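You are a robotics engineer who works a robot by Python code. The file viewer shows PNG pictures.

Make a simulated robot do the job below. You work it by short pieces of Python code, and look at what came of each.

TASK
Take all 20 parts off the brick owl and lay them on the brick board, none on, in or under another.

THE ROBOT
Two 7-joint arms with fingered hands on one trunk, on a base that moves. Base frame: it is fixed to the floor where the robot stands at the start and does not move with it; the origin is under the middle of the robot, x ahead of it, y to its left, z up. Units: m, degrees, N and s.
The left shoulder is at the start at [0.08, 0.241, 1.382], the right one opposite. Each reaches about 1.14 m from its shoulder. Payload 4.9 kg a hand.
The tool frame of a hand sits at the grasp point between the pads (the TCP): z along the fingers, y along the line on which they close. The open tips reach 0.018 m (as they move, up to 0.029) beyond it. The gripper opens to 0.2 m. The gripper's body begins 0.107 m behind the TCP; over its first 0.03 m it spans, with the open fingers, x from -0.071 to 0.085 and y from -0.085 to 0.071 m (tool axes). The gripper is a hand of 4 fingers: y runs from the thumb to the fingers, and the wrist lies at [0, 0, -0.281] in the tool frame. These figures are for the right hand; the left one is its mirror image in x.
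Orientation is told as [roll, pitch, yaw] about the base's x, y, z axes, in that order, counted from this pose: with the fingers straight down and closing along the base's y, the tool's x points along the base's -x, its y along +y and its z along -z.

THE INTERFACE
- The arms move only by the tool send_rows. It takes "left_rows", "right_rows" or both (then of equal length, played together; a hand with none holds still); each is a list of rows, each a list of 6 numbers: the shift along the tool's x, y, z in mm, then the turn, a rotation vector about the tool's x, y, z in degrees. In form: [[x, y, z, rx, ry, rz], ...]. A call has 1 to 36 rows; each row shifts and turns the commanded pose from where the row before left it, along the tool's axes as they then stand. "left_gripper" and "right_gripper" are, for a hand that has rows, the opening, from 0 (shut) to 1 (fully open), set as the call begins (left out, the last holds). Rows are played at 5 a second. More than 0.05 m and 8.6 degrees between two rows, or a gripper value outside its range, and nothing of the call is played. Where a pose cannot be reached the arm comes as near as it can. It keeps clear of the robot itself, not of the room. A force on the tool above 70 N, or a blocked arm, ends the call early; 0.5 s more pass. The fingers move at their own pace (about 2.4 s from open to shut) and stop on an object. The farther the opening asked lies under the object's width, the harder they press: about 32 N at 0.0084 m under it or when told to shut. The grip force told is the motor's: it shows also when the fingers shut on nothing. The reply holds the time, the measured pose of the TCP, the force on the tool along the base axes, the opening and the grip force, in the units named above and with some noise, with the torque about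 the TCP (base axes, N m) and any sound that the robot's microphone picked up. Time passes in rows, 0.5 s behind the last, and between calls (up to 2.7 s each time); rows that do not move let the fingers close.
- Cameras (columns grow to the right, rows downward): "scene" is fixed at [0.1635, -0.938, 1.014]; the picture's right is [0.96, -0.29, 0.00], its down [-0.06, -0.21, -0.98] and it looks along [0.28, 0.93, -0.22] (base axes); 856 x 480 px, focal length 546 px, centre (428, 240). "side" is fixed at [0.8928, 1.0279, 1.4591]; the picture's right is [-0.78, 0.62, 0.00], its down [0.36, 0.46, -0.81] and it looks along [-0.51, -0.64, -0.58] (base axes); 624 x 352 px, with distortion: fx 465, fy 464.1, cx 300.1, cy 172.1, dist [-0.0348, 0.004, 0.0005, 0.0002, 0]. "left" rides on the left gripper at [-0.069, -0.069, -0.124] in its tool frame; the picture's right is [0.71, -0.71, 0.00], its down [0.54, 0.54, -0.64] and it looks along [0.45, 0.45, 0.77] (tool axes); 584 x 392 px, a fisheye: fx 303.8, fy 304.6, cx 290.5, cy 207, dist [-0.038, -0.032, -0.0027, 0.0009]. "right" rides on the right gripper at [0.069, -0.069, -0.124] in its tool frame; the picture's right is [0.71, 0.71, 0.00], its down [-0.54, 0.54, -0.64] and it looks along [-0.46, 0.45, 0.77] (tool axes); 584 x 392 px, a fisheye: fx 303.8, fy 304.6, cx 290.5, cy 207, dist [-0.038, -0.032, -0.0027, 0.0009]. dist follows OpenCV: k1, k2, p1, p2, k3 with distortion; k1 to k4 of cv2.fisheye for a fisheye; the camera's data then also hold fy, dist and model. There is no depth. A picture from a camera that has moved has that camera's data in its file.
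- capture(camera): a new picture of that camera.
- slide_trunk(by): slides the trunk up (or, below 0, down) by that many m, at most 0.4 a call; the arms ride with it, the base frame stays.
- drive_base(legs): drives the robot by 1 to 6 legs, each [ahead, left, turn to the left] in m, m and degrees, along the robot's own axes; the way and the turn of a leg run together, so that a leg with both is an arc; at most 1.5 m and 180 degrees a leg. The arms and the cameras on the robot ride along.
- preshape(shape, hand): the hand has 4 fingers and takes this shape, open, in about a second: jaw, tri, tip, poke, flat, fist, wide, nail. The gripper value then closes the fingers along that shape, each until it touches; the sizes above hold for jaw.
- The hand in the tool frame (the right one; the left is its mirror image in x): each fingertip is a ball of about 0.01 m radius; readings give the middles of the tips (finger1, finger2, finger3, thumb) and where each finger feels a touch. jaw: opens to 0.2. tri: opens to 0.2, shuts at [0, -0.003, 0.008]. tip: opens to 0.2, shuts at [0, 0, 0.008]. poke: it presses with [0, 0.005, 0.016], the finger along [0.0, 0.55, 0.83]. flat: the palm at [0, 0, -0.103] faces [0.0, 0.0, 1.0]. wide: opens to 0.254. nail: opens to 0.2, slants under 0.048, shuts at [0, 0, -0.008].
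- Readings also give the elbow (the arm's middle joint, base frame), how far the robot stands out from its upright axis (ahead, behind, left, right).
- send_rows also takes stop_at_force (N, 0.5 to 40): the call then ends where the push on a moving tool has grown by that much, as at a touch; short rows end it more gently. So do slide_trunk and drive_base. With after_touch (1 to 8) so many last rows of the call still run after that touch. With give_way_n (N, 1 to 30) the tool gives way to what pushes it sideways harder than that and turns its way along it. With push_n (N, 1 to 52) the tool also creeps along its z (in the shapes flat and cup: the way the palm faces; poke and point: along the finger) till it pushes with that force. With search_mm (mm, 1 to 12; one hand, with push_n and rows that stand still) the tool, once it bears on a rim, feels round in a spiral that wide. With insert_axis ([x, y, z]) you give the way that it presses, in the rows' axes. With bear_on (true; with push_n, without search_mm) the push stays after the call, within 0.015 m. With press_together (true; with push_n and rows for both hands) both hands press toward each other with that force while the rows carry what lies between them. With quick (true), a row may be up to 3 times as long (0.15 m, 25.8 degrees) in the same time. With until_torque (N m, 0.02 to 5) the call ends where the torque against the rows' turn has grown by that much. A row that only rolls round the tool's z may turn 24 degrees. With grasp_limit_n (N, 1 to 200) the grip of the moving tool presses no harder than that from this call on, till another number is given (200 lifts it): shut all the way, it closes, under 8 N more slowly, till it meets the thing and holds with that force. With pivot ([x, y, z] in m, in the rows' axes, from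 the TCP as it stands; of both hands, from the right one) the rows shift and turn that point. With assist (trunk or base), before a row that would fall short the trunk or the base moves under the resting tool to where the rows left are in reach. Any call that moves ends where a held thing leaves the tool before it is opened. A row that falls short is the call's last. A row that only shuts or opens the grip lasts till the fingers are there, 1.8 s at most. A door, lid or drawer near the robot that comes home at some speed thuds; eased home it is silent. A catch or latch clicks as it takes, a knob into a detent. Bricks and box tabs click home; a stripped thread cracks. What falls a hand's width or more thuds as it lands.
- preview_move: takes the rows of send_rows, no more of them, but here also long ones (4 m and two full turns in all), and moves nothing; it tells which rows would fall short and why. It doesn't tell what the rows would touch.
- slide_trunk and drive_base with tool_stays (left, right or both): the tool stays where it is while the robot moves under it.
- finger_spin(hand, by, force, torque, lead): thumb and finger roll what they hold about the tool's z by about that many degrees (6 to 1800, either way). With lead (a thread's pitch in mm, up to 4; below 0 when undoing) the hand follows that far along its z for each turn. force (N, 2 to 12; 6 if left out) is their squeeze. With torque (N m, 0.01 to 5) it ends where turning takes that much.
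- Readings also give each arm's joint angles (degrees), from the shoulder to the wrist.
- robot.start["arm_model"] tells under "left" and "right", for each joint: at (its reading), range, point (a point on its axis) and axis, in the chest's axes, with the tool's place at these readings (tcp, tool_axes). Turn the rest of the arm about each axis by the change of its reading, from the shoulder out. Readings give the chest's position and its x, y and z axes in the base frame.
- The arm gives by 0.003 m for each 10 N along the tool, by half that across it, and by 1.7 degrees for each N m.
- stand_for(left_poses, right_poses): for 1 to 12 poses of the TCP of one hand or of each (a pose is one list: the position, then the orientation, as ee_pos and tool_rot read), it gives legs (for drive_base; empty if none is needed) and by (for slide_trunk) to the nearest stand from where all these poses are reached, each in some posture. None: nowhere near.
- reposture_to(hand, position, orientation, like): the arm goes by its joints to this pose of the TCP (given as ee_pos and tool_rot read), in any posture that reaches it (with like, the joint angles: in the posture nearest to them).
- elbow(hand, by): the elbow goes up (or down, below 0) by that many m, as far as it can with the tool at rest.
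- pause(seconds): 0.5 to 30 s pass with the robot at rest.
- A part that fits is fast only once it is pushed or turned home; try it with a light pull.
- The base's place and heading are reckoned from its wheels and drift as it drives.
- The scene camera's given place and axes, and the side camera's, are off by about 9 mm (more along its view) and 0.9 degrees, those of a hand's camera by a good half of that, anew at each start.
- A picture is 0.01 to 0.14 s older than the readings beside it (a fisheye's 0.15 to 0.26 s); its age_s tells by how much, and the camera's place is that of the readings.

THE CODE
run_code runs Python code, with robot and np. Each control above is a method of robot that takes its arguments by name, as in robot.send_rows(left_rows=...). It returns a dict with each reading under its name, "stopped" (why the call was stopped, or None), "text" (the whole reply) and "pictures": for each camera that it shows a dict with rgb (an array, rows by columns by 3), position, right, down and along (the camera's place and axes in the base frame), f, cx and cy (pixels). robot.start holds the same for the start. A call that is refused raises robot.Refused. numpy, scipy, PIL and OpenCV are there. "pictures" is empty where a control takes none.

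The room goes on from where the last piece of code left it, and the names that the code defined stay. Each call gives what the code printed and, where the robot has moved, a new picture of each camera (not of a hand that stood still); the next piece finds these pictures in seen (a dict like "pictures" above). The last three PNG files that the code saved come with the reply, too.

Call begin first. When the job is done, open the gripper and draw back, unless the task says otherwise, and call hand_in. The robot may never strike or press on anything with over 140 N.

Request:
begin()

```text
The code runs in /workdir/runs/start0.
time_s: 0.0
left_ee_pos: [0.2409, 0.7237, 1.172]
left_tool_rot: [-0.1, 0.2, 0.0]
left_contact_force: [0.0, -0.3, 0.1]
left_wrist_torque: [0.03, -0.02, 0.0]
left_grip_width: 0.1998
left_grasp_force: 0.0
left_shape: jaw
left_fingertips: [[-0.1101, -0.0008, 0.0083], [-0.0004, 0.1097, 0.008], [0.1094, -0.001, 0.0081], [0.0, -0.1102, 0.008]]
left_joint angles: [16.6, 89.4, 79.6, 118.8, -94.3, -99.5, -45.6]
left_elbow: [0.4951, 0.4072, 1.3852]
right_ee_pos: [0.6765, 0.0517, 1.1015]
right_tool_rot: [-0.1, 0.2, 0.0]
right_contact_force: [-0.4, 0.0, -0.2]
right_wrist_torque: [0.01, 0.0, 0.05]
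right_grip_width: 0.1997
right_grasp_force: 0.0
right_shape: jaw
right_fingertips: [[0.1089, -0.0005, 0.0079], [0.0007, 0.1093, 0.0077], [-0.109, 0.0, 0.0081], [-0.0014, -0.1101, 0.0078]]
right_joint angles: [17.7, 90.3, -89.8, 92.1, 90.1, -90.1, -15.6]
right_elbow: [0.5202, -0.3377, 1.3868]
trunk travel left (down, up): [-0.4, 0.44]
robot x, y, heading: [0.0017, 0.0004, 0.3]
stands out: [0.796, 0.3, 0.844, 0.403]
chest position: [0.0064, 0.0022, 1.3814]
chest axes: [[1.0, 0.0, -0.0047], [0.0, 1.0, -0.0018], [0.0047, 0.0018, 1.0]]
at 0 s; pictures: scene, right, left, side
```

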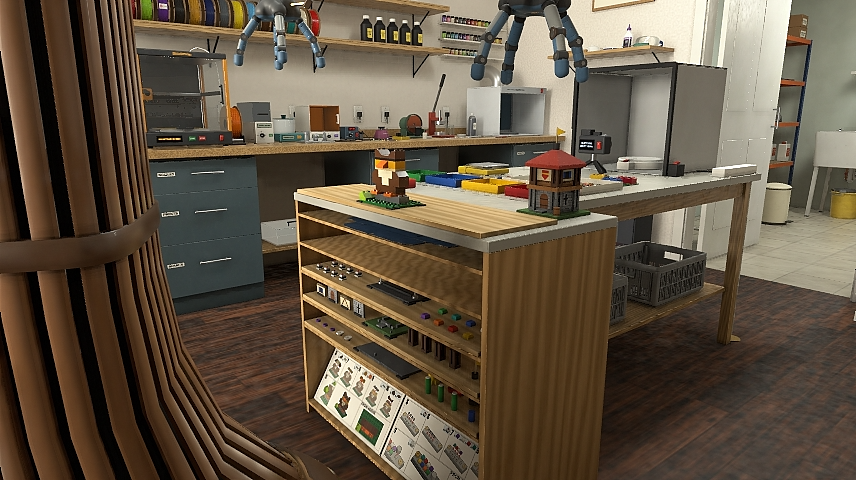

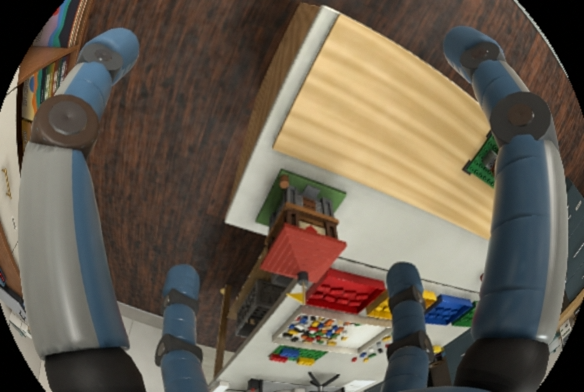

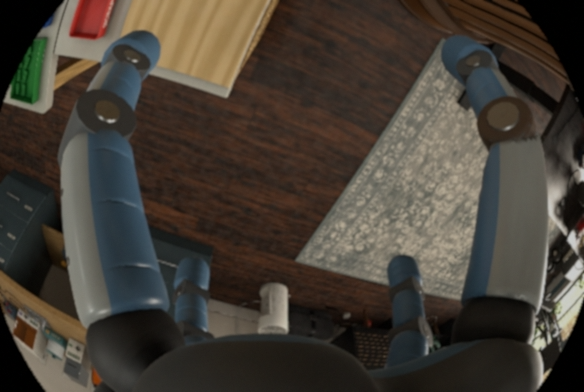

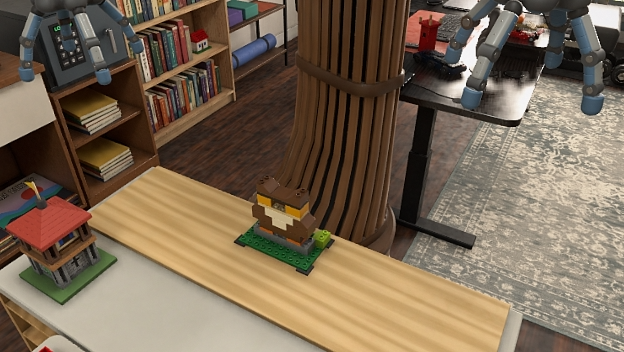

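```python
import numpy as np, cv2
from PIL import Image
st=robot.start
print(st.keys())
print(st['arm_model'])
P=st['pictures']
for k,v in P.items():
    print(k,{a:(b if a!='rgb' else b.shape) for a,b in v.items()})
def crop(pic,box,s,name):
    im=Image.fromarray(pic['rgb']).crop(box)
    im=im.resize((im.width*s,im.height*s),Image.LANCZOS); im.save(name)
crop(P['scene'],(330,130,450,220),9,'a.png')
crop(P['side'],(215,160,355,290),7,'b.png')
print([m for m in dir(robot) if not m.startswith('_')])
```

```text
dict_keys(['stopped', 'text', 'time_s', 'left_ee_pos', 'left_tool_rot', 'left_contact_force', 'left_wrist_torque', 'left_grip_width', 'left_grasp_force', 'left_shape', 'left_fingertips', 'left_joint angles', 'left_elbow', 'right_ee_pos', 'right_tool_rot', 'right_contact_force', 'right_wrist_torque', 'right_grip_width', 'right_grasp_force', 'right_shape', 'right_fingertips', 'right_joint angles', 'right_elbow', 'trunk travel left (down, up)', 'robot x, y, heading', 'stands out', 'chest position', 'chest axes', 'pictures', 'arm_model'])
{'left': {'at': [16.6, 89.35, 79.62, 118.79, -94.29, -99.51, -45.64], 'range': [[-107.0, 107.0], [-66.0, 124.0], [-147.0, 147.0], [2.0, 147.0], [-164.0, 164.0], [-115.0, 115.0], [-172.0, 172.0]], 'point': [[0.073, 0.2382, 0.1112], [0.0735, 0.2384, 0.0009], [0.202, 0.2767, 0.0001], [0.4904, 0.4052, 0.0056], [0.4263, 0.5253, 0.0303], [0.2279, 0.7187, 0.0756], [0.2285, 0.7188, 0.0056]], 'axis': [[-0.0047, -0.0018, 1.0], [0.2856, -0.9583, -0.0004], [-0.9583, -0.2856, 0.0062], [0.0574, -0.1713, 0.9836], [0.7068, -0.6888, -0.1612], [0.6988, 0.7153, 0.0076], [-0.0083, -0.0026, 1.0]], 'slides': [False, False, False, False, False, False, False], 'tcp': [0.2302, 0.7194, -0.2051], 'tool_axes': [[-1.0, -0.0005, -0.0083], [-0.0005, 1.0, 0.0026],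 [0.0083, 0.0026, -1.0]]}, 'right': {'at': [17.71, 90.28, -89.78, 92.08, 90.09, -90.11, -15.59], 'range': [[-107.0, 107.0], [-66.0, 124.0], [-147.0, 147.0], [2.0, 147.0], [-164.0, 164.0], [-115.0, 115.0], [-172.0, 172.0]], 'point': [[0.073, -0.2437, 0.1104], [0.0735, -0.2435, 0.0001], [0.2013, -0.2843, 0.0012], [0.5121, -0.3401, 0.0043], [0.5875, -0.224, 0.0056], [0.6631, 0.0463, 0.0074], [0.6637, 0.0465, -0.0626]], 'axis': [[0.0047, 0.0018, -1.0], [-0.3041, -0.9526, -0.0032], [0.9526, -0.3042, 0.0089], [-0.0106, -0.0039, 0.9999], [0.2693, 0.963, 0.0067], [0.963, -0.2694, 0.0075], [0.0085, 0.0025, -1.0]], 'slides': [False, False, False, False, False, False, False], 'tcp': [0.6655, 0.047, -0.2733], 'tool_axes': [[-1.0, 0.0007, -0.0085], [0.0007, 1.0, 0.0025], [0.0085, 0.0025, -1.0]]}}
scene {'position': array([ 0.1635, -0.938 ,  1.014 ]), 'right': array([ 0.9582, -0.2859,  0.    ]), 'down': array([-0.0631, -0.2116, -0.9753]), 'along': array([ 0.2789,  0.9346, -0.2208]), 'f': 546.4, 'cx': 428.0, 'cy': 240.0, 'age_s': 0.023, 'rgb': (480, 856, 3)}
right {'position': array([ 0.6069, -0.0191,  1.2262]), 'right': array([-7.066e-01,  7.076e-01, -2.000e-04]), 'down': array([0.542 , 0.5415, 0.6427]), 'along': array([ 0.4548,  0.454 , -0.7661]), 'f': 303.8, 'cx': 290.5, 'cy': 207.0, 'fy': 304.6, 'dist': array([-0.038 , -0.032 , -0.0027,  0.0009]), 'model': 'fisheye', 'age_s': 0.207, 'rgb': (392, 584, 3)}
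left {'position': array([0.3112, 0.6535, 1.2962]), 'right': array([-0.7076, -0.7066,  0.0022]), 'down': array([-0.5404,  0.5432,  0.6426]), 'along': array([-0.4552,  0.4535, -0.7662]), 'f': 303.8, 'cx': 290.5, 'cy': 207.0, 'fy': 304.6, 'dist': array([-0.038 , -0.032 , -0.0027,  0.0009]), 'model': 'fisheye', 'age_s': 0.232, 'rgb': (392, 584, 3)}
side {'position': array([0.8928, 1.0279, 1.4591]), 'right': array([-0.7827,  0.6224,  0.    ]), 'down': array([ 0.3631,  0.4565, -0.8122]), 'along': array([-0.5056, -0.6357, -0.5833]), 'f': 465.0, 'cx': 300.1, 'cy': 172.1, 'fy': 464.1, 'dist': array([-0.0348,  0.004 ,  0.0005,  0.0002,  0.    ]), 'model': 'radial', 'age_s': 0.036, 'rgb': (352, 624, 3)}
['Refused', 'start']
at 0 s; pictures: a.png, b.png
```

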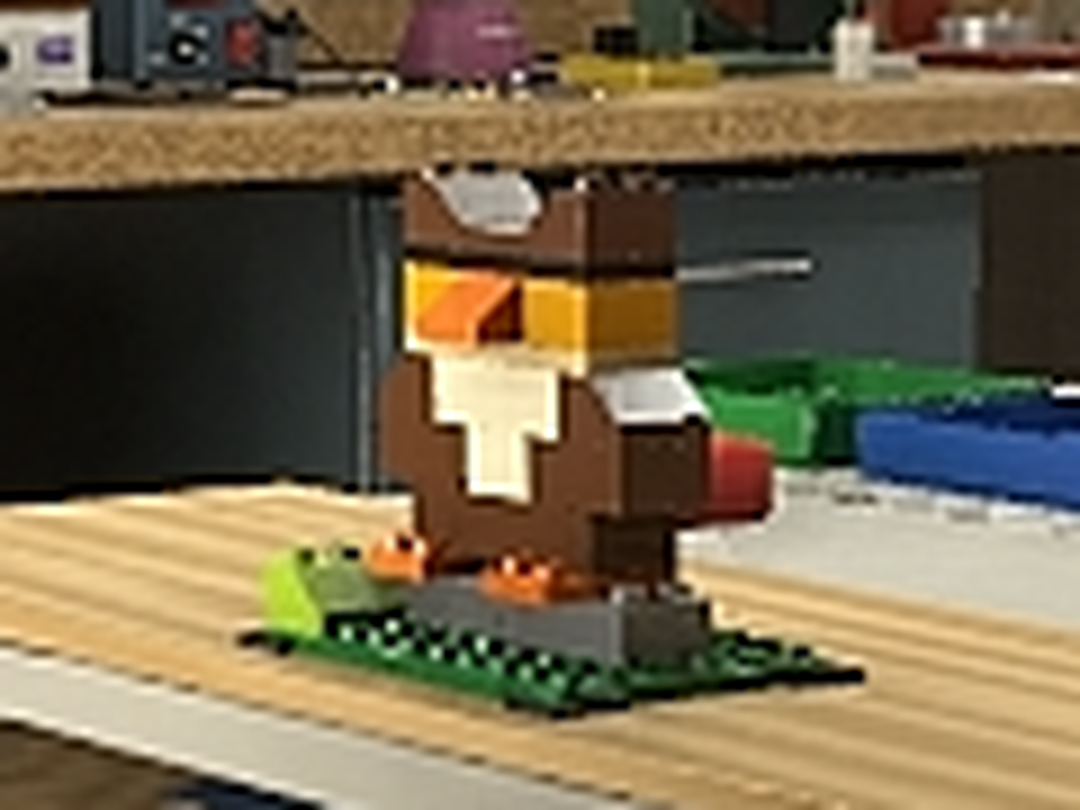

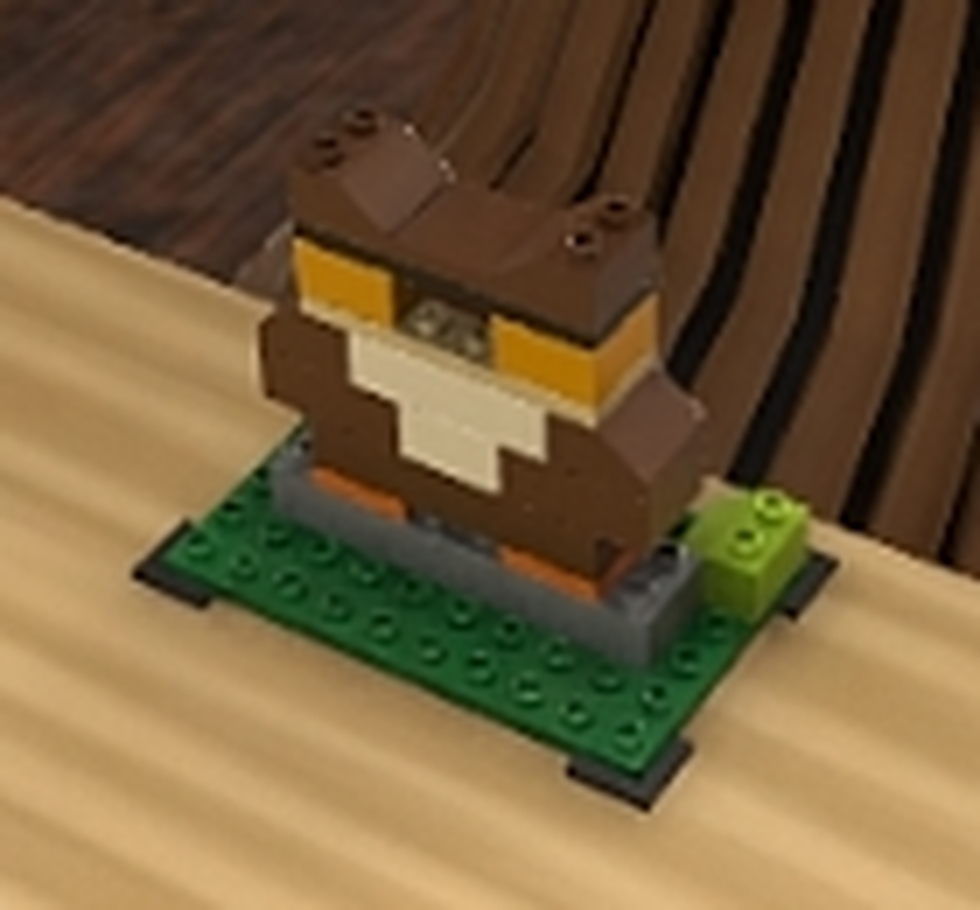

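```python
lib = r'''
import numpy as np, cv2, pickle, os
from PIL import Image, ImageDraw
from scipy.spatial.transform import Rotation as Rot
np.set_printoptions(precision=4,suppress=True,linewidth=160)
R0=np.diag([-1.,1,-1])
def rpy2R(r): return Rot.from_euler('xyz',r,degrees=True).as_matrix()@R0
def R2rpy(R): return Rot.from_matrix(R@R0.T).as_euler('xyz',degrees=True)
def camK(p): return np.array([[p['f'],0,p['cx']],[0,p.get('fy',p['f']),p['cy']],[0,0,1.]])
def camR(p): return np.array([p['right'],p['down'],p['along']],float)
def proj(p,X):
    X=np.atleast_2d(np.asarray(X,float)); c=(X-p['position'])@camR(p).T
    m=p.get('model'); fy=p.get('fy',p['f'])
    if m=='fisheye':
        r=np.hypot(c[:,0],c[:,1])+1e-12; th=np.arctan2(r,c[:,2]); k=p['dist']
        td=th*(1+k[0]*th**2+k[1]*th**4+k[2]*th**6+k[3]*th**8)
        return np.c_[p['f']*td*c[:,0]/r+p['cx'],fy*td*c[:,1]/r+p['cy']]
    x=c[:,0]/c[:,2]; y=c[:,1]/c[:,2]
    if m=='radial':
        k1,k2,p1,p2,k3=p['dist']; r2=x*x+y*y; g=1+k1*r2+k2*r2**2+k3*r2**3
        x,y=x*g+2*p1*x*y+p2*(r2+2*x*x),y*g+p1*(r2+2*y*y)+2*p2*x*y
    return np.c_[p['f']*x+p['cx'],fy*y+p['cy']]
def ray(p,uv):
    uv=np.asarray(uv,float).reshape(-1,2); m=p.get('model'); fy=p.get('fy',p['f'])
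    x=(uv[:,0]-p['cx'])/p['f']; y=(uv[:,1]-p['cy'])/fy
    if m=='fisheye':
        td=np.hypot(x,y)+1e-12; th=td.copy(); k=p['dist']
        for i in range(30):
            f=th*(1+k[0]*th**2+k[1]*th**4+k[2]*th**6+k[3]*th**8)-td
            df=1+3*k[0]*th**2+5*k[1]*th**4+7*k[2]*th**6+9*k[3]*th**8
            th-=f/df
        d=np.c_[np.sin(th)*x/td,np.sin(th)*y/td,np.cos(th)]
    else:
        if m=='radial':
            q=cv2.undistortPoints(uv.reshape(-1,1,2),camK(p),np.array(p['dist'])).reshape(-1,2); x,y=q[:,0],q[:,1]
        d=np.c_[x,y,np.ones_like(x)]; d/=np.linalg.norm(d,axis=1)[:,None]
    return d@camR(p)
def onz(p,uv,z):
    d=ray(p,uv); t=(z-p['position'][2])/d[:,2]; return p['position']+d*t[:,None]
def tri(obs):
    A=np.zeros((3,3)); b=np.zeros(3)
    for p,uv in obs:
        d=ray(p,uv)[0]; M=np.eye(3)-np.outer(d,d); A+=M; b+=M@p['position']
    X=np.linalg.solve(A,b)
    return X,[float(np.linalg.norm(proj(p,X)[0]-np.array(uv))) for p,uv in obs]
def crop(pic,box,s,name,gamma=1.0):
    a=pic['rgb'] if isinstance(pic,dict) else pic
    if gamma!=1: a=(255*(a/255.)**gamma).astype(np.uint8)
    im=Image.fromarray(a).crop(box)
    im=im.resize((int(im.width*s),int(im.height*s)),Image.LANCZOS)
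    if name: im.save(name)
    return im
'''
open('lib0.py','w').write(lib); exec(lib)
sc,sd=P['scene'],P['side']
def A(u,v): return (330+u/9-.5,130+v/9-.5)
def B(u,v): return (215+u/7-.5,160+v/7-.5)
print('plate corner near-right(-x,-y)?',tri([(sc,A(862,672)),(sd,B(135,572))]))
print('corner -x,+y',tri([(sc,A(238,637)),(sd,B(838,562))]))
print('top -y +x',tri([(sc,A(678,185)),(sd,B(290,170))]))
for uv in [B(165,560),B(645,772),B(135,572),B(650,808),B(838,562),(155,167),(85,210),(512,305)]:
    print(uv,onz(sd,uv,0.82))
for uv in [(297,190),(479,234),(558,219),(361,184)]:
    print(uv,onz(sc,uv,0.82))
```

```text
plate corner near-right(-x,-y)? (array([0.5639, 0.406 , 0.7907]), [2.5277226964706307, 3.2492842196711695])
corner -x,+y (array([0.4007, 0.5278, 0.7893]), [1.682937428392845, 2.2012324904683775])
top -y +x (array([0.5149, 0.4262, 0.9282]), [2.3567534575091202, 3.163422291408872])
(238.07142857142858, 239.5) [[0.5755 0.4334 0.82  ]]
(306.6428571428571, 269.7857142857143) [[0.52   0.5783 0.82  ]]
(233.78571428571428, 241.21428571428572) [[0.5846 0.4322 0.82  ]]
(307.3571428571429, 274.92857142857144) [[0.5268 0.5887 0.82  ]]
(334.2142857142857, 239.78571428571428) [[0.4283 0.5513 0.82  ]]
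(155, 167) [[0.5984 0.0979 0.82  ]]
(85, 210) [[0.7838 0.1545 0.82  ]]
(512, 305) [[0.2984 0.858  0.82  ]]
(297, 190) [[0.2445 0.5699 0.82  ]]
(479, 234) [[ 0.5043 -0.0975  0.82  ]]
(558, 219) [[ 0.7025 -0.0123  0.82  ]]
(361, 184) [[0.433  0.6535 0.82  ]]
at 0 s; pictures: none, as the robot has not moved
```

```python
print('desk foot',onz(sd,[(400,225),(472,247)],0.0), 'desk corner',onz(sd,[(520,122),(402,98)],0.72))
print('board',onz(sd,[(155,167),(85,210),(512,305)],0.79),onz(sc,[(297,190),(479,234),(558,219),(361,184)],0.79))
r=robot.preshape(shape='tip',hand='left'); print(r['text'])
r=robot.send_rows(left_rows=[[0]*6],left_gripper=0.25); print(r['text']); print(r.keys(), r['pictures'].keys())
```

```text
desk foot [[-0.4726  0.0574  0.    ]
 [-0.6124  0.3537  0.    ]] desk corner [[-0.4788  0.4472  0.72  ]
 [-0.3069  0.0951  0.72  ]]
board [[0.5846 0.0543 0.79  ]
 [0.7787 0.1135 0.79  ]
 [0.2705 0.85   0.79  ]] [[0.2571 0.8031 0.79  ]
 [0.557  0.0325 0.79  ]
 [0.7858 0.1308 0.79  ]
 [0.4747 0.8996 0.79  ]]
time_s: 0.9
left_ee_pos: [0.2406, 0.7233, 1.1719]
left_tool_rot: [-0.1, 0.2, 0.0]
left_contact_force: [-0.8, -0.1, 0.3]
left_wrist_torque: [0.0, 0.0, 0.03]
left_grip_width: 0.1999
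left_grasp_force: 0.0
left_shape: tip
left_fingertips: [[-0.1432, -0.0003, -0.0108], [-0.0004, 0.1097, 0.008], [0.1441, -0.0005, -0.0108], [0.0, -0.1102, 0.008]]
left_joint angles: [16.6, 89.3, 79.6, 118.8, -94.4, -99.5, -45.7]
left_elbow: [0.5007, 0.4069, 1.3859]
right_ee_pos: [0.6765, 0.0518, 1.1017]
right_tool_rot: [-0.1, 0.2, 0.0]
right_contact_force: [0.6, 0.1, 0.3]
right_wrist_torque: [-0.02, 0.0, -0.01]
right_grip_width: 0.1997
right_grasp_force: 0.1
right_shape: jaw
right_fingertips: [[0.1089, -0.0005, 0.0079], [0.0007, 0.1093, 0.0077], [-0.109, 0.0, 0.0081], [-0.0014, -0.1101, 0.0078]]
right_joint angles: [17.6, 90.3, -89.8, 92.0, 90.1, -90.2, -15.6]
right_elbow: [0.5197, -0.3368, 1.384]
trunk travel left (down, up): [-0.4, 0.44]
robot x, y, heading: [0.0017, 0.0004, 0.3]
stands out: [0.796, 0.3, 0.844, 0.403]
chest position: [0.0064, 0.0023, 1.3814]
chest axes: [[1.0, 0.0, -0.0047], [0.0, 1.0, -0.0019], [0.0047, 0.0019, 1.0]]
time_s: 5.0
left_ee_pos: [0.2393, 0.7224, 1.1739]
left_tool_rot: [-0.1, 0.2, 0.0]
left_contact_force: [0.0, 0.0, 0.4]
left_mean force: [0.05, -0.16, -0.08]
left_wrist_torque: [0.02, -0.02, -0.02]
left_grip_width: 0.0508
left_grasp_force: 0.1
left_shape: tip
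left_fingertips: [[-0.1458, -0.0003, -0.0131], [-0.0001, 0.0355, 0.0084], [0.1461, -0.0006, -0.013], [0.0001, -0.035, 0.0081]]
left_joint angles: [16.6, 89.4, 79.5, 118.9, -94.5, -99.6, -45.8]
left_elbow: [0.4952, 0.4064, 1.3871]
right_ee_pos: [0.6765, 0.0518, 1.1017]
right_tool_rot: [-0.1, 0.2, 0.0]
right_contact_force: [0.5, 0.9, -0.1]
right_mean force: [0.14, -0.08, -0.01]
right_wrist_torque: [0.0, -0.01, 0.02]
right_grip_width: 0.1997
right_grasp_force: 0.1
right_shape: jaw
right_fingertips: [[0.1089, -0.0005, 0.0079], [0.0007, 0.1093, 0.0077], [-0.109, 0.0, 0.0081], [-0.0014, -0.1101, 0.0078]]
right_joint angles: [17.6, 90.3, -89.8, 92.0, 90.1, -90.2, -15.6]
right_elbow: [0.5197, -0.3368, 1.384]
left joints allow a turn about the tool's z of: [130.0, -210.0]
trunk travel left (down, up): [-0.4, 0.44]
robot x, y, heading: [0.0017, 0.0004, 0.3]
stands out: [0.796, 0.3, 0.808, 0.403]
chest position: [0.0064, 0.0022, 1.3814]
chest axes: [[1.0, 0.0, -0.0047], [0.0, 1.0, -0.0018], [0.0047, 0.0018, 1.0]]
dict_keys(['stopped', 'text', 'time_s', 'left_ee_pos', 'left_tool_rot', 'left_contact_force', 'left_mean force', 'left_wrist_torque', 'left_grip_width', 'left_grasp_force', 'left_shape', 'left_fingertips', 'left_joint angles', 'left_elbow', 'right_ee_pos', 'right_tool_rot', 'right_contact_force', 'right_mean force', 'right_wrist_torque', 'right_grip_width', 'right_grasp_force', 'right_shape', 'right_fingertips', 'right_joint angles', 'right_elbow', "left joints allow a turn about the tool's z of", 'trunk travel left (down, up)', 'robot x, y, heading', 'stands out', 'chest position', 'chest axes', 'pictures']) dict_keys([])
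at 5 s; pictures: scene, left, side
```

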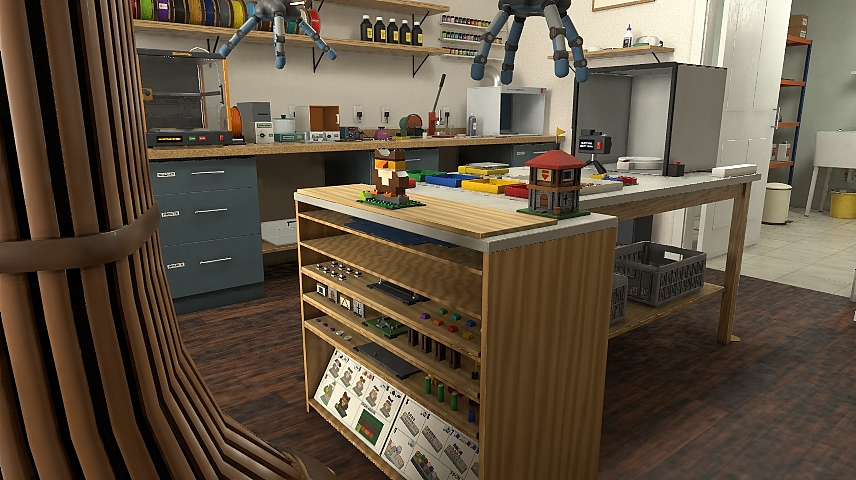

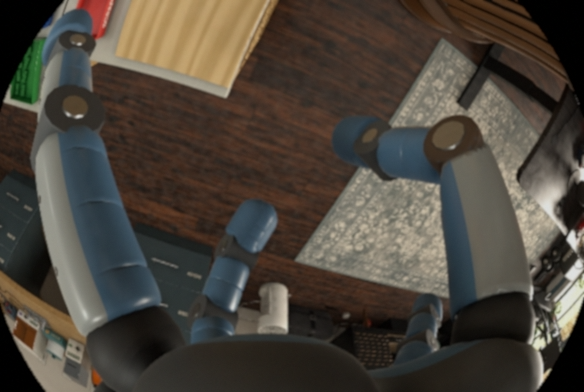

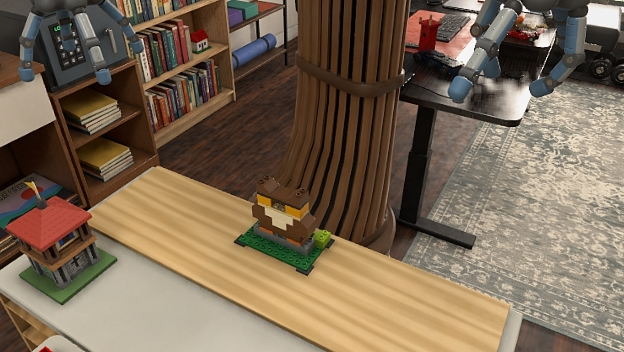

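```python
lib1 = r'''
S={'r':None}
LOG=[]
def upd(r):
    S['r']=r; return r
def pose(h,r=None):
    r=r or S['r']; return np.array(r[h+'_ee_pos'],float), rpy2R(r[h+'_tool_rot'])
def mkrows(p0,Ra,p1,Rb,step=0.03,astep=6.,n=None):
    rv=Rot.from_matrix(Ra.T@Rb).as_rotvec(); d=np.asarray(p1,float)-p0
    if n is None: n=max(1,int(np.ceil(np.linalg.norm(d)/step)),int(np.ceil(np.degrees(np.linalg.norm(rv))/astep)))
    rows=[]; Rc=Ra.copy(); dR=Rot.from_rotvec(rv/n).as_matrix()
    for i in range(n):
        rows.append([float(x) for x in np.r_[Rc.T@d/n*1000,np.degrees(rv/n)]]); Rc=Rc@dR
    return rows
def send(h,rows,grip=None,**kw):
    out=None
    for i in range(0,len(rows),36):
        a={h+'_rows':rows[i:i+36]}
        if grip is not None: a[h+'_gripper']=float(grip)
        out=upd(robot.send_rows(**a,**kw))
        if out['stopped']: print('  STOPPED:',out['stopped']); break
    ex=extra(out)
    if ex: print('  EXTRA:',ex)
    return out
KNOWN=('time_s','left_','right_','trunk travel','robot x','stands out','chest ','left joints allow','right joints allow')
def extra(r):
    return [l for l in r['text'].split('\n') if l.strip() and not l.startswith(KNOWN)]
def goto(h,p,R=None,grip=None,step=0.03,astep=6.,fix=0,**kw):
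    p0,Ra=pose(h)
    if R is None: R=Ra
    r=send(h,mkrows(p0,Ra,p,R,step,astep),grip,**kw)
    for i in range(fix):
        if r['stopped']: break
        p0,Ra=pose(h)
        if np.linalg.norm(p0-p)<0.0003 and np.degrees(Rot.from_matrix(Ra.T@R).magnitude())<0.2: break
        r=send(h,mkrows(p0,Ra,p,R,step,astep))
    return r
def prev(h,p,R):
    p0,Ra=pose(h); return robot.preview_move(**{h+'_rows':mkrows(p0,Ra,p,R,0.05,8.)})['text']
def snap(c):
    r=robot.capture(camera=c); p=dict(r['pictures'][c])
    if c in('left','right'):
        rr=r if (c+'_ee_pos') in r else S['r']
        p['tp'],p['tR']=pose(c,rr); p['hand']=c
    return p
'''
open('lib1.py','w').write(lib1); exec(lib1); upd(r)
Rl=rpy2R([0,0,-68.5])
print(prev('left',[0.48,0.47,1.05],Rl))
r=goto('left',np.array([0.48,0.47,1.05]),Rl,grip=1.0)
print(r['text'])
c=robot.capture(camera='left'); print(c['text']); print(c.keys())
p=snap('left'); crop(p,(0,0,584,392),2,'a.png')
CAL=[p]
```

```text
every row is in reach
left fingertips at the last pose, as now bent (base frame): [[0.535, 0.335, 1.063], [0.514, 0.483, 1.042], [0.428, 0.606, 1.063], [0.449, 0.458, 1.041]]
time_s: 8.6
left_ee_pos: [0.4826, 0.4699, 1.0494]
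left_tool_rot: [0.1, 0.1, -68.6]
left_contact_force: [-0.6, -0.4, 0.3]
left_wrist_torque: [0.0, 0.05, -0.01]
left_grip_width: 0.1993
left_grasp_force: 0.1
left_shape: tip
left_fingertips: [[-0.1458, -0.0003, -0.0131], [0.0006, 0.1099, 0.0081], [0.1461, -0.0006, -0.013], [-0.0005, -0.1112, 0.0085]]
left_joint angles: [-30.1, 83.9, 93.5, 127.0, -82.7, -90.6, -75.5]
left_elbow: [0.4858, 0.0568, 1.3336]
right_ee_pos: [0.6766, 0.0508, 1.1033]
right_tool_rot: [-0.1, 0.2, 0.0]
right_contact_force: [0.2, -0.4, -0.3]
right_wrist_torque: [0.01, 0.0, 0.0]
right_grip_width: 0.1997
right_grasp_force: 0.0
right_shape: jaw
right_fingertips: [[0.1089, -0.0005, 0.0079], [0.0007, 0.1093, 0.0077], [-0.109, 0.0, 0.0081], [-0.0014, -0.1101, 0.0078]]
right_joint angles: [17.5, 90.3, -89.8, 92.0, 90.1, -90.2, -15.5]
right_elbow: [0.5149, -0.3364, 1.3849]
left joints allow a turn about the tool's z of: [100.0, -240.0]
trunk travel left (down, up): [-0.4, 0.44]
robot x, y, heading: [0.0017, 0.0004, 0.3]
stands out: [0.796, 0.3, 0.622, 0.404]
chest position: [0.0076, -0.0007, 1.3823]
chest axes: [[1.0, -0.0001, -0.0052], [0.0001, 1.0, -0.0002], [0.0052, 0.0002, 1.0]]
taken
dict_keys(['stopped', 'text', 'taken', 'pictures'])
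at 9 s; pictures: scene, left, side, a.png
```

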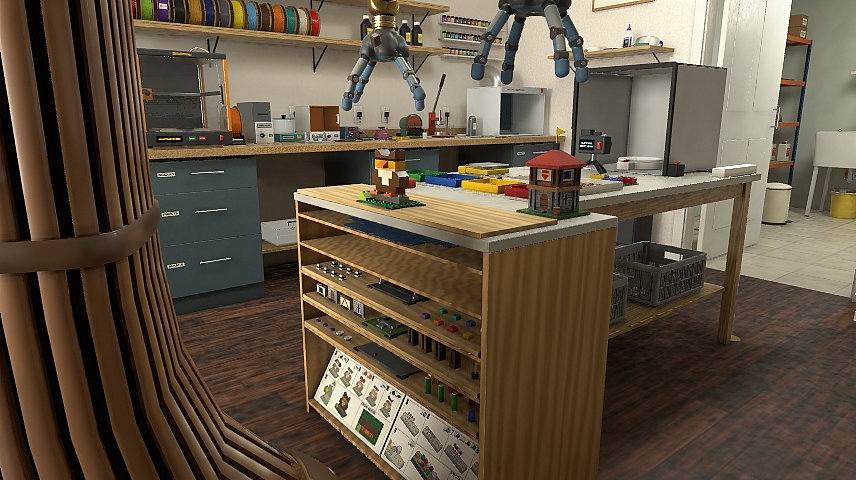

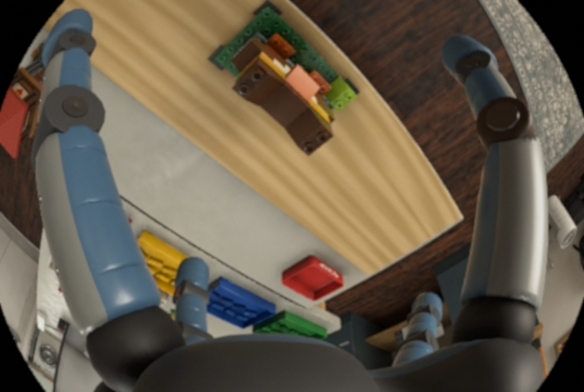

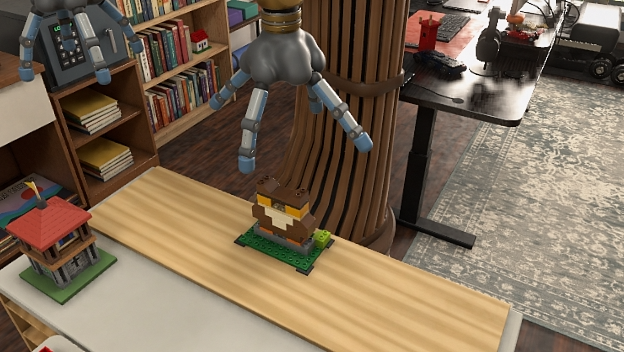

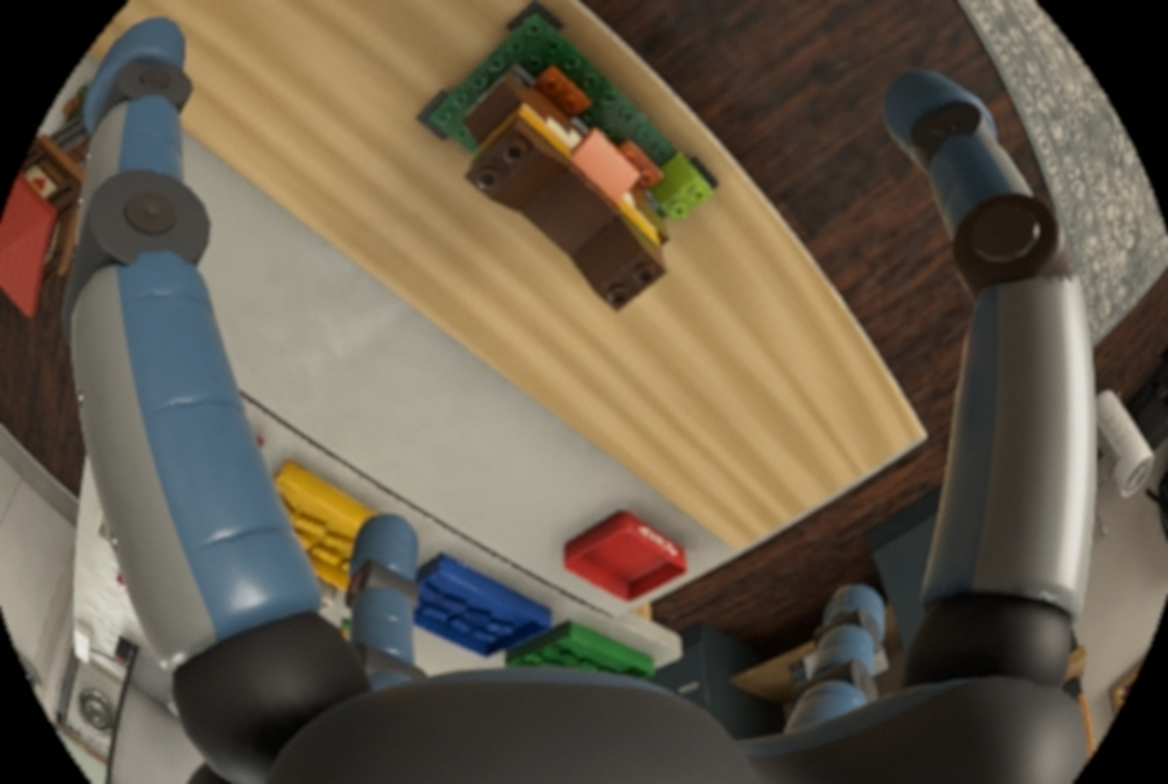

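```python
lib2=r'''
def snapn(c,n=3):
    ps=[snap(c) for i in range(n)]
    p=ps[-1]; p['rgb']=np.mean([q['rgb'] for q in ps],0).round().astype(np.uint8)
    for k in ('position','right','down','along'): p[k]=np.mean([q[k] for q in ps],0)
    return p
def settle(h,t=0.6):
    return upd(robot.pause(seconds=t))
def sheet(ims,cols,name):
    w=max(i.width for i in ims); hh=max(i.height for i in ims); rows=(len(ims)+cols-1)//cols
    o=Image.new('RGB',(w*cols,hh*rows))
    for k,i in enumerate(ims): o.paste(i,((k%cols)*w,(k//cols)*hh))
    o.save(name); return o
'''
open('lib2.py','w').write(lib2); exec(lib2)
OC=np.array([0.482,0.467,0.79])
def viewpose(yaw,d=0.07,z=0.985):
    a=np.radians(yaw-45); return np.array([OC[0]+d*np.cos(a),OC[1]+d*np.sin(a),z]),rpy2R([0,0,yaw])
CAL=[]
for yaw in (-68.5,-113.5,-150):
    p,R=viewpose(yaw); t=prev('left',p,R); print(yaw,t.split('\n')[0])
    if not t.startswith('every row'): continue
    r=goto('left',p,R); settle('left'); CAL.append(snapn('left')); print(S['r']['left_ee_pos'],S['r']['left_tool_rot'],S['r']['left_joint angles'])
for k,(q,n) in enumerate(zip(CAL,'abc')):
    crop(q,(170,40,410,280),4,n+'.png',0.8)
```

```text
-68.5 every row is in reach
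[0.4535, 0.4032, 0.9852] [0.1, 0.2, -68.6] [-40.2, 80.6, 102.9, 133.5, -74.0, -87.0, -73.3]
-113.5 every row is in reach
[0.4167, 0.4405, 0.9835] [0.0, -0.3, -113.1] [-35.1, 73.0, 100.5, 135.3, -70.7, -95.2, -124.1]
-150 every row is in reach
[0.4153, 0.4841, 0.9867] [0.2, 0.0, -150.1] [-29.0, 66.9, 95.9, 132.4, -68.4, -101.5, -162.7]
at 16 s; pictures: scene, left, side, a.png, b.png, c.png
```

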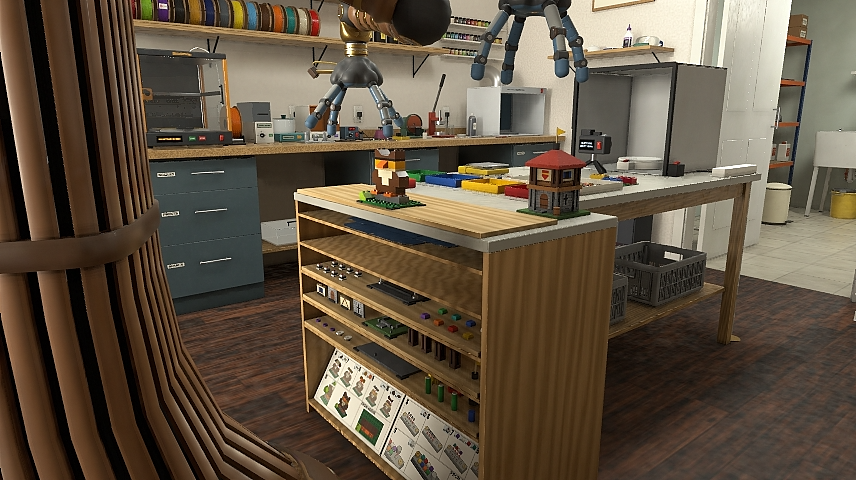

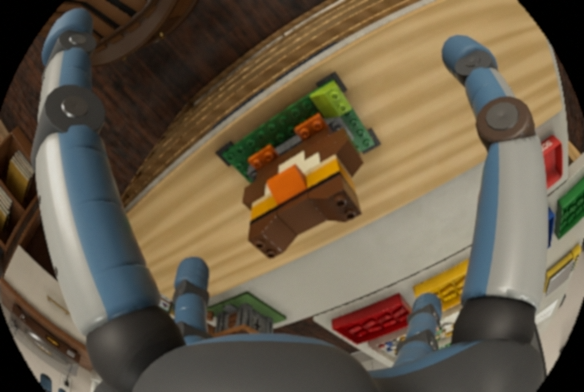

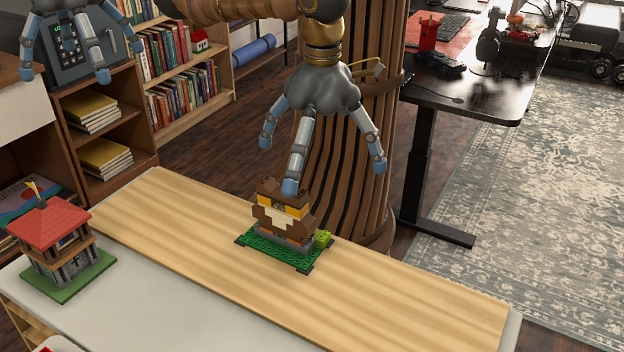

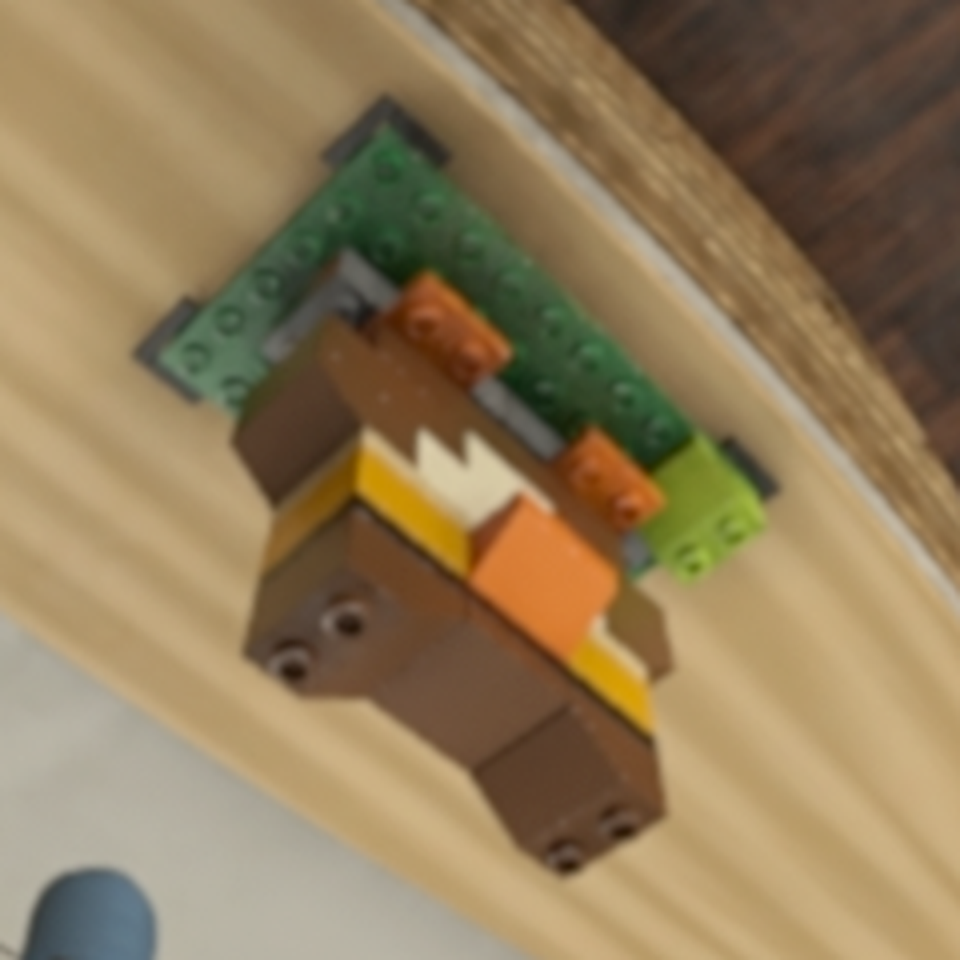

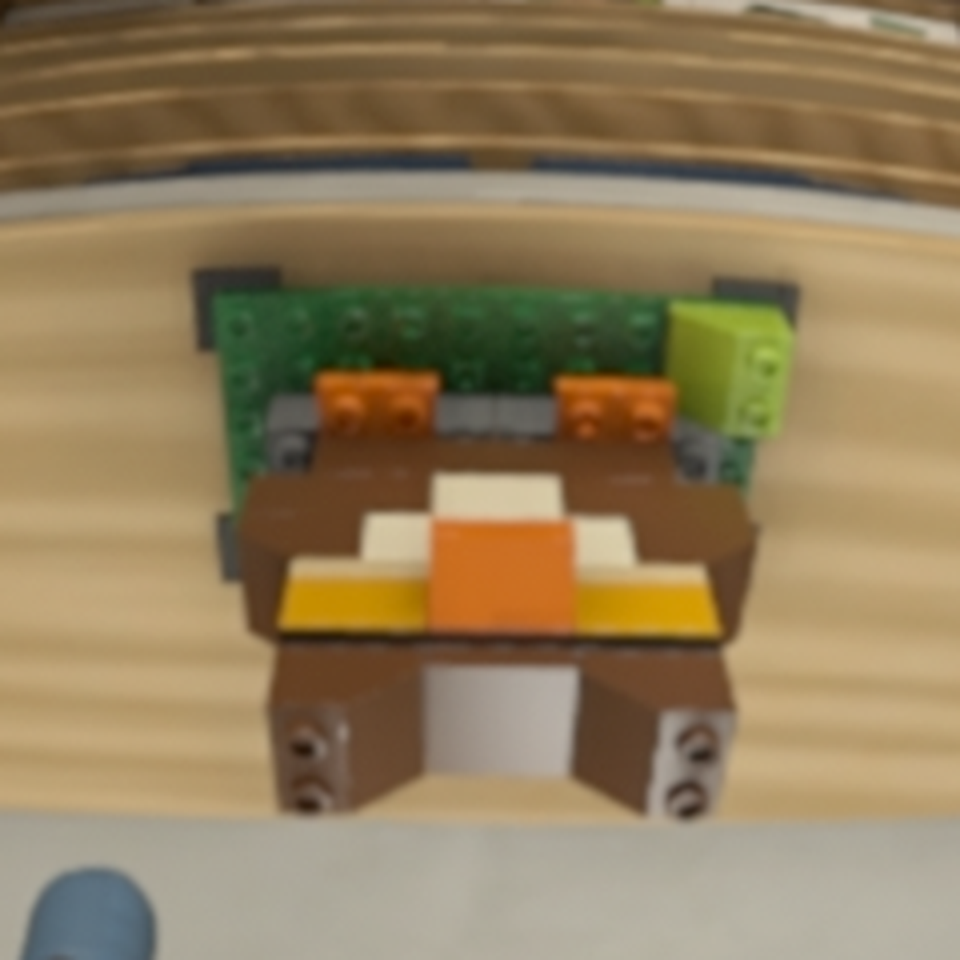

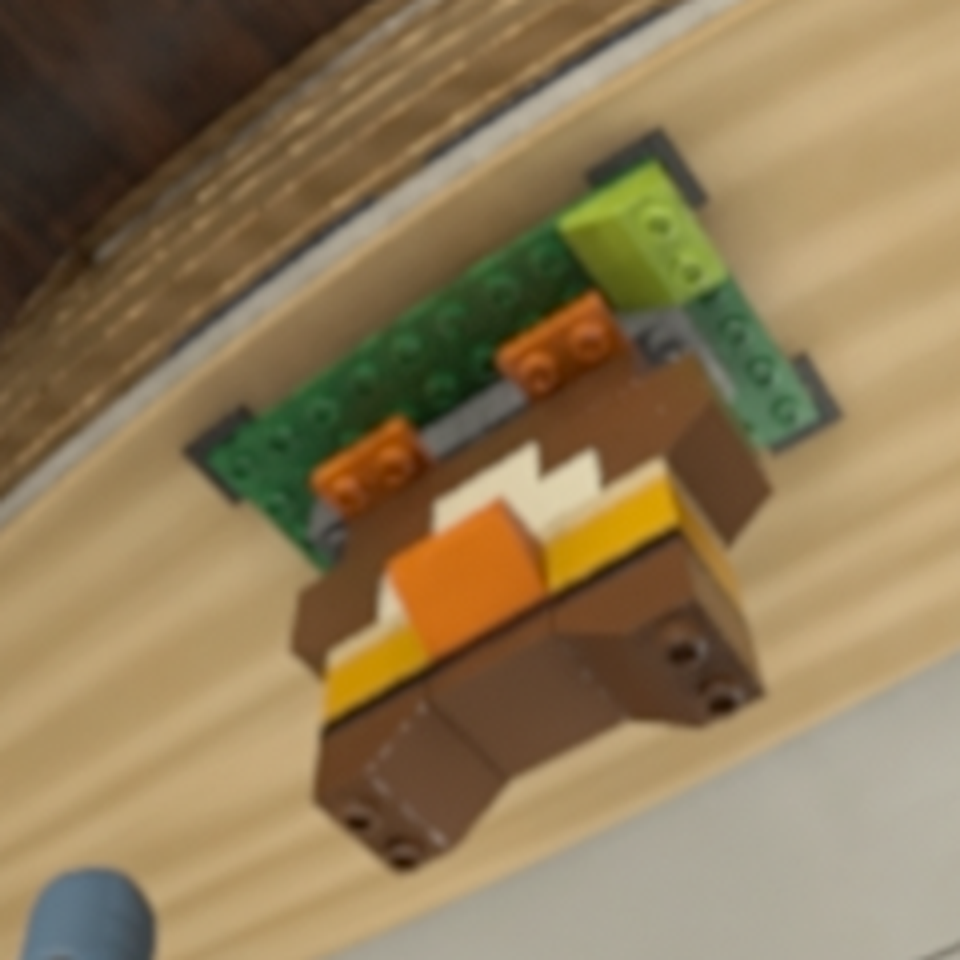

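```python
for yaw in (-10,66.5,120):
    p,R=viewpose(yaw)
    # turn in steps
    while True:
        y0=S['r']['left_tool_rot'][2]
        yy=min(yaw,y0+70)
        pp,RR=viewpose(yy); t=prev('left',pp,RR); 
        if not t.startswith('every row'): print(yaw,t); raise SystemExit
        goto('left',pp,RR)
        if yy==yaw: break
    settle('left'); CAL.append(snapn('left')); print(S['r']['left_ee_pos'],S['r']['left_tool_rot'],S['r']['left_joint angles'])
for k,(q,n) in enumerate(zip(CAL[3:],'abc')):
    crop(q,(170,40,410,280),4,n+'.png',0.8)
```

```text
[0.5216, 0.4106, 0.9832] [0.2, -0.1, -10.2] [-36.9, 86.1, 104.0, 123.6, -78.5, -80.4, -8.3]
[0.545, 0.4927, 0.9847] [0.3, 0.3, 66.1] [-24.7, 89.4, 104.7, 114.4, -83.1, -77.0, 65.5]
[0.5012, 0.5339, 0.9849] [-0.2, 0.2, 120.2] [-18.8, 91.6, 106.2, 117.4, -83.3, -75.0, 110.8]
at 30 s; pictures: scene, left, side, a.png, b.png, c.png
```

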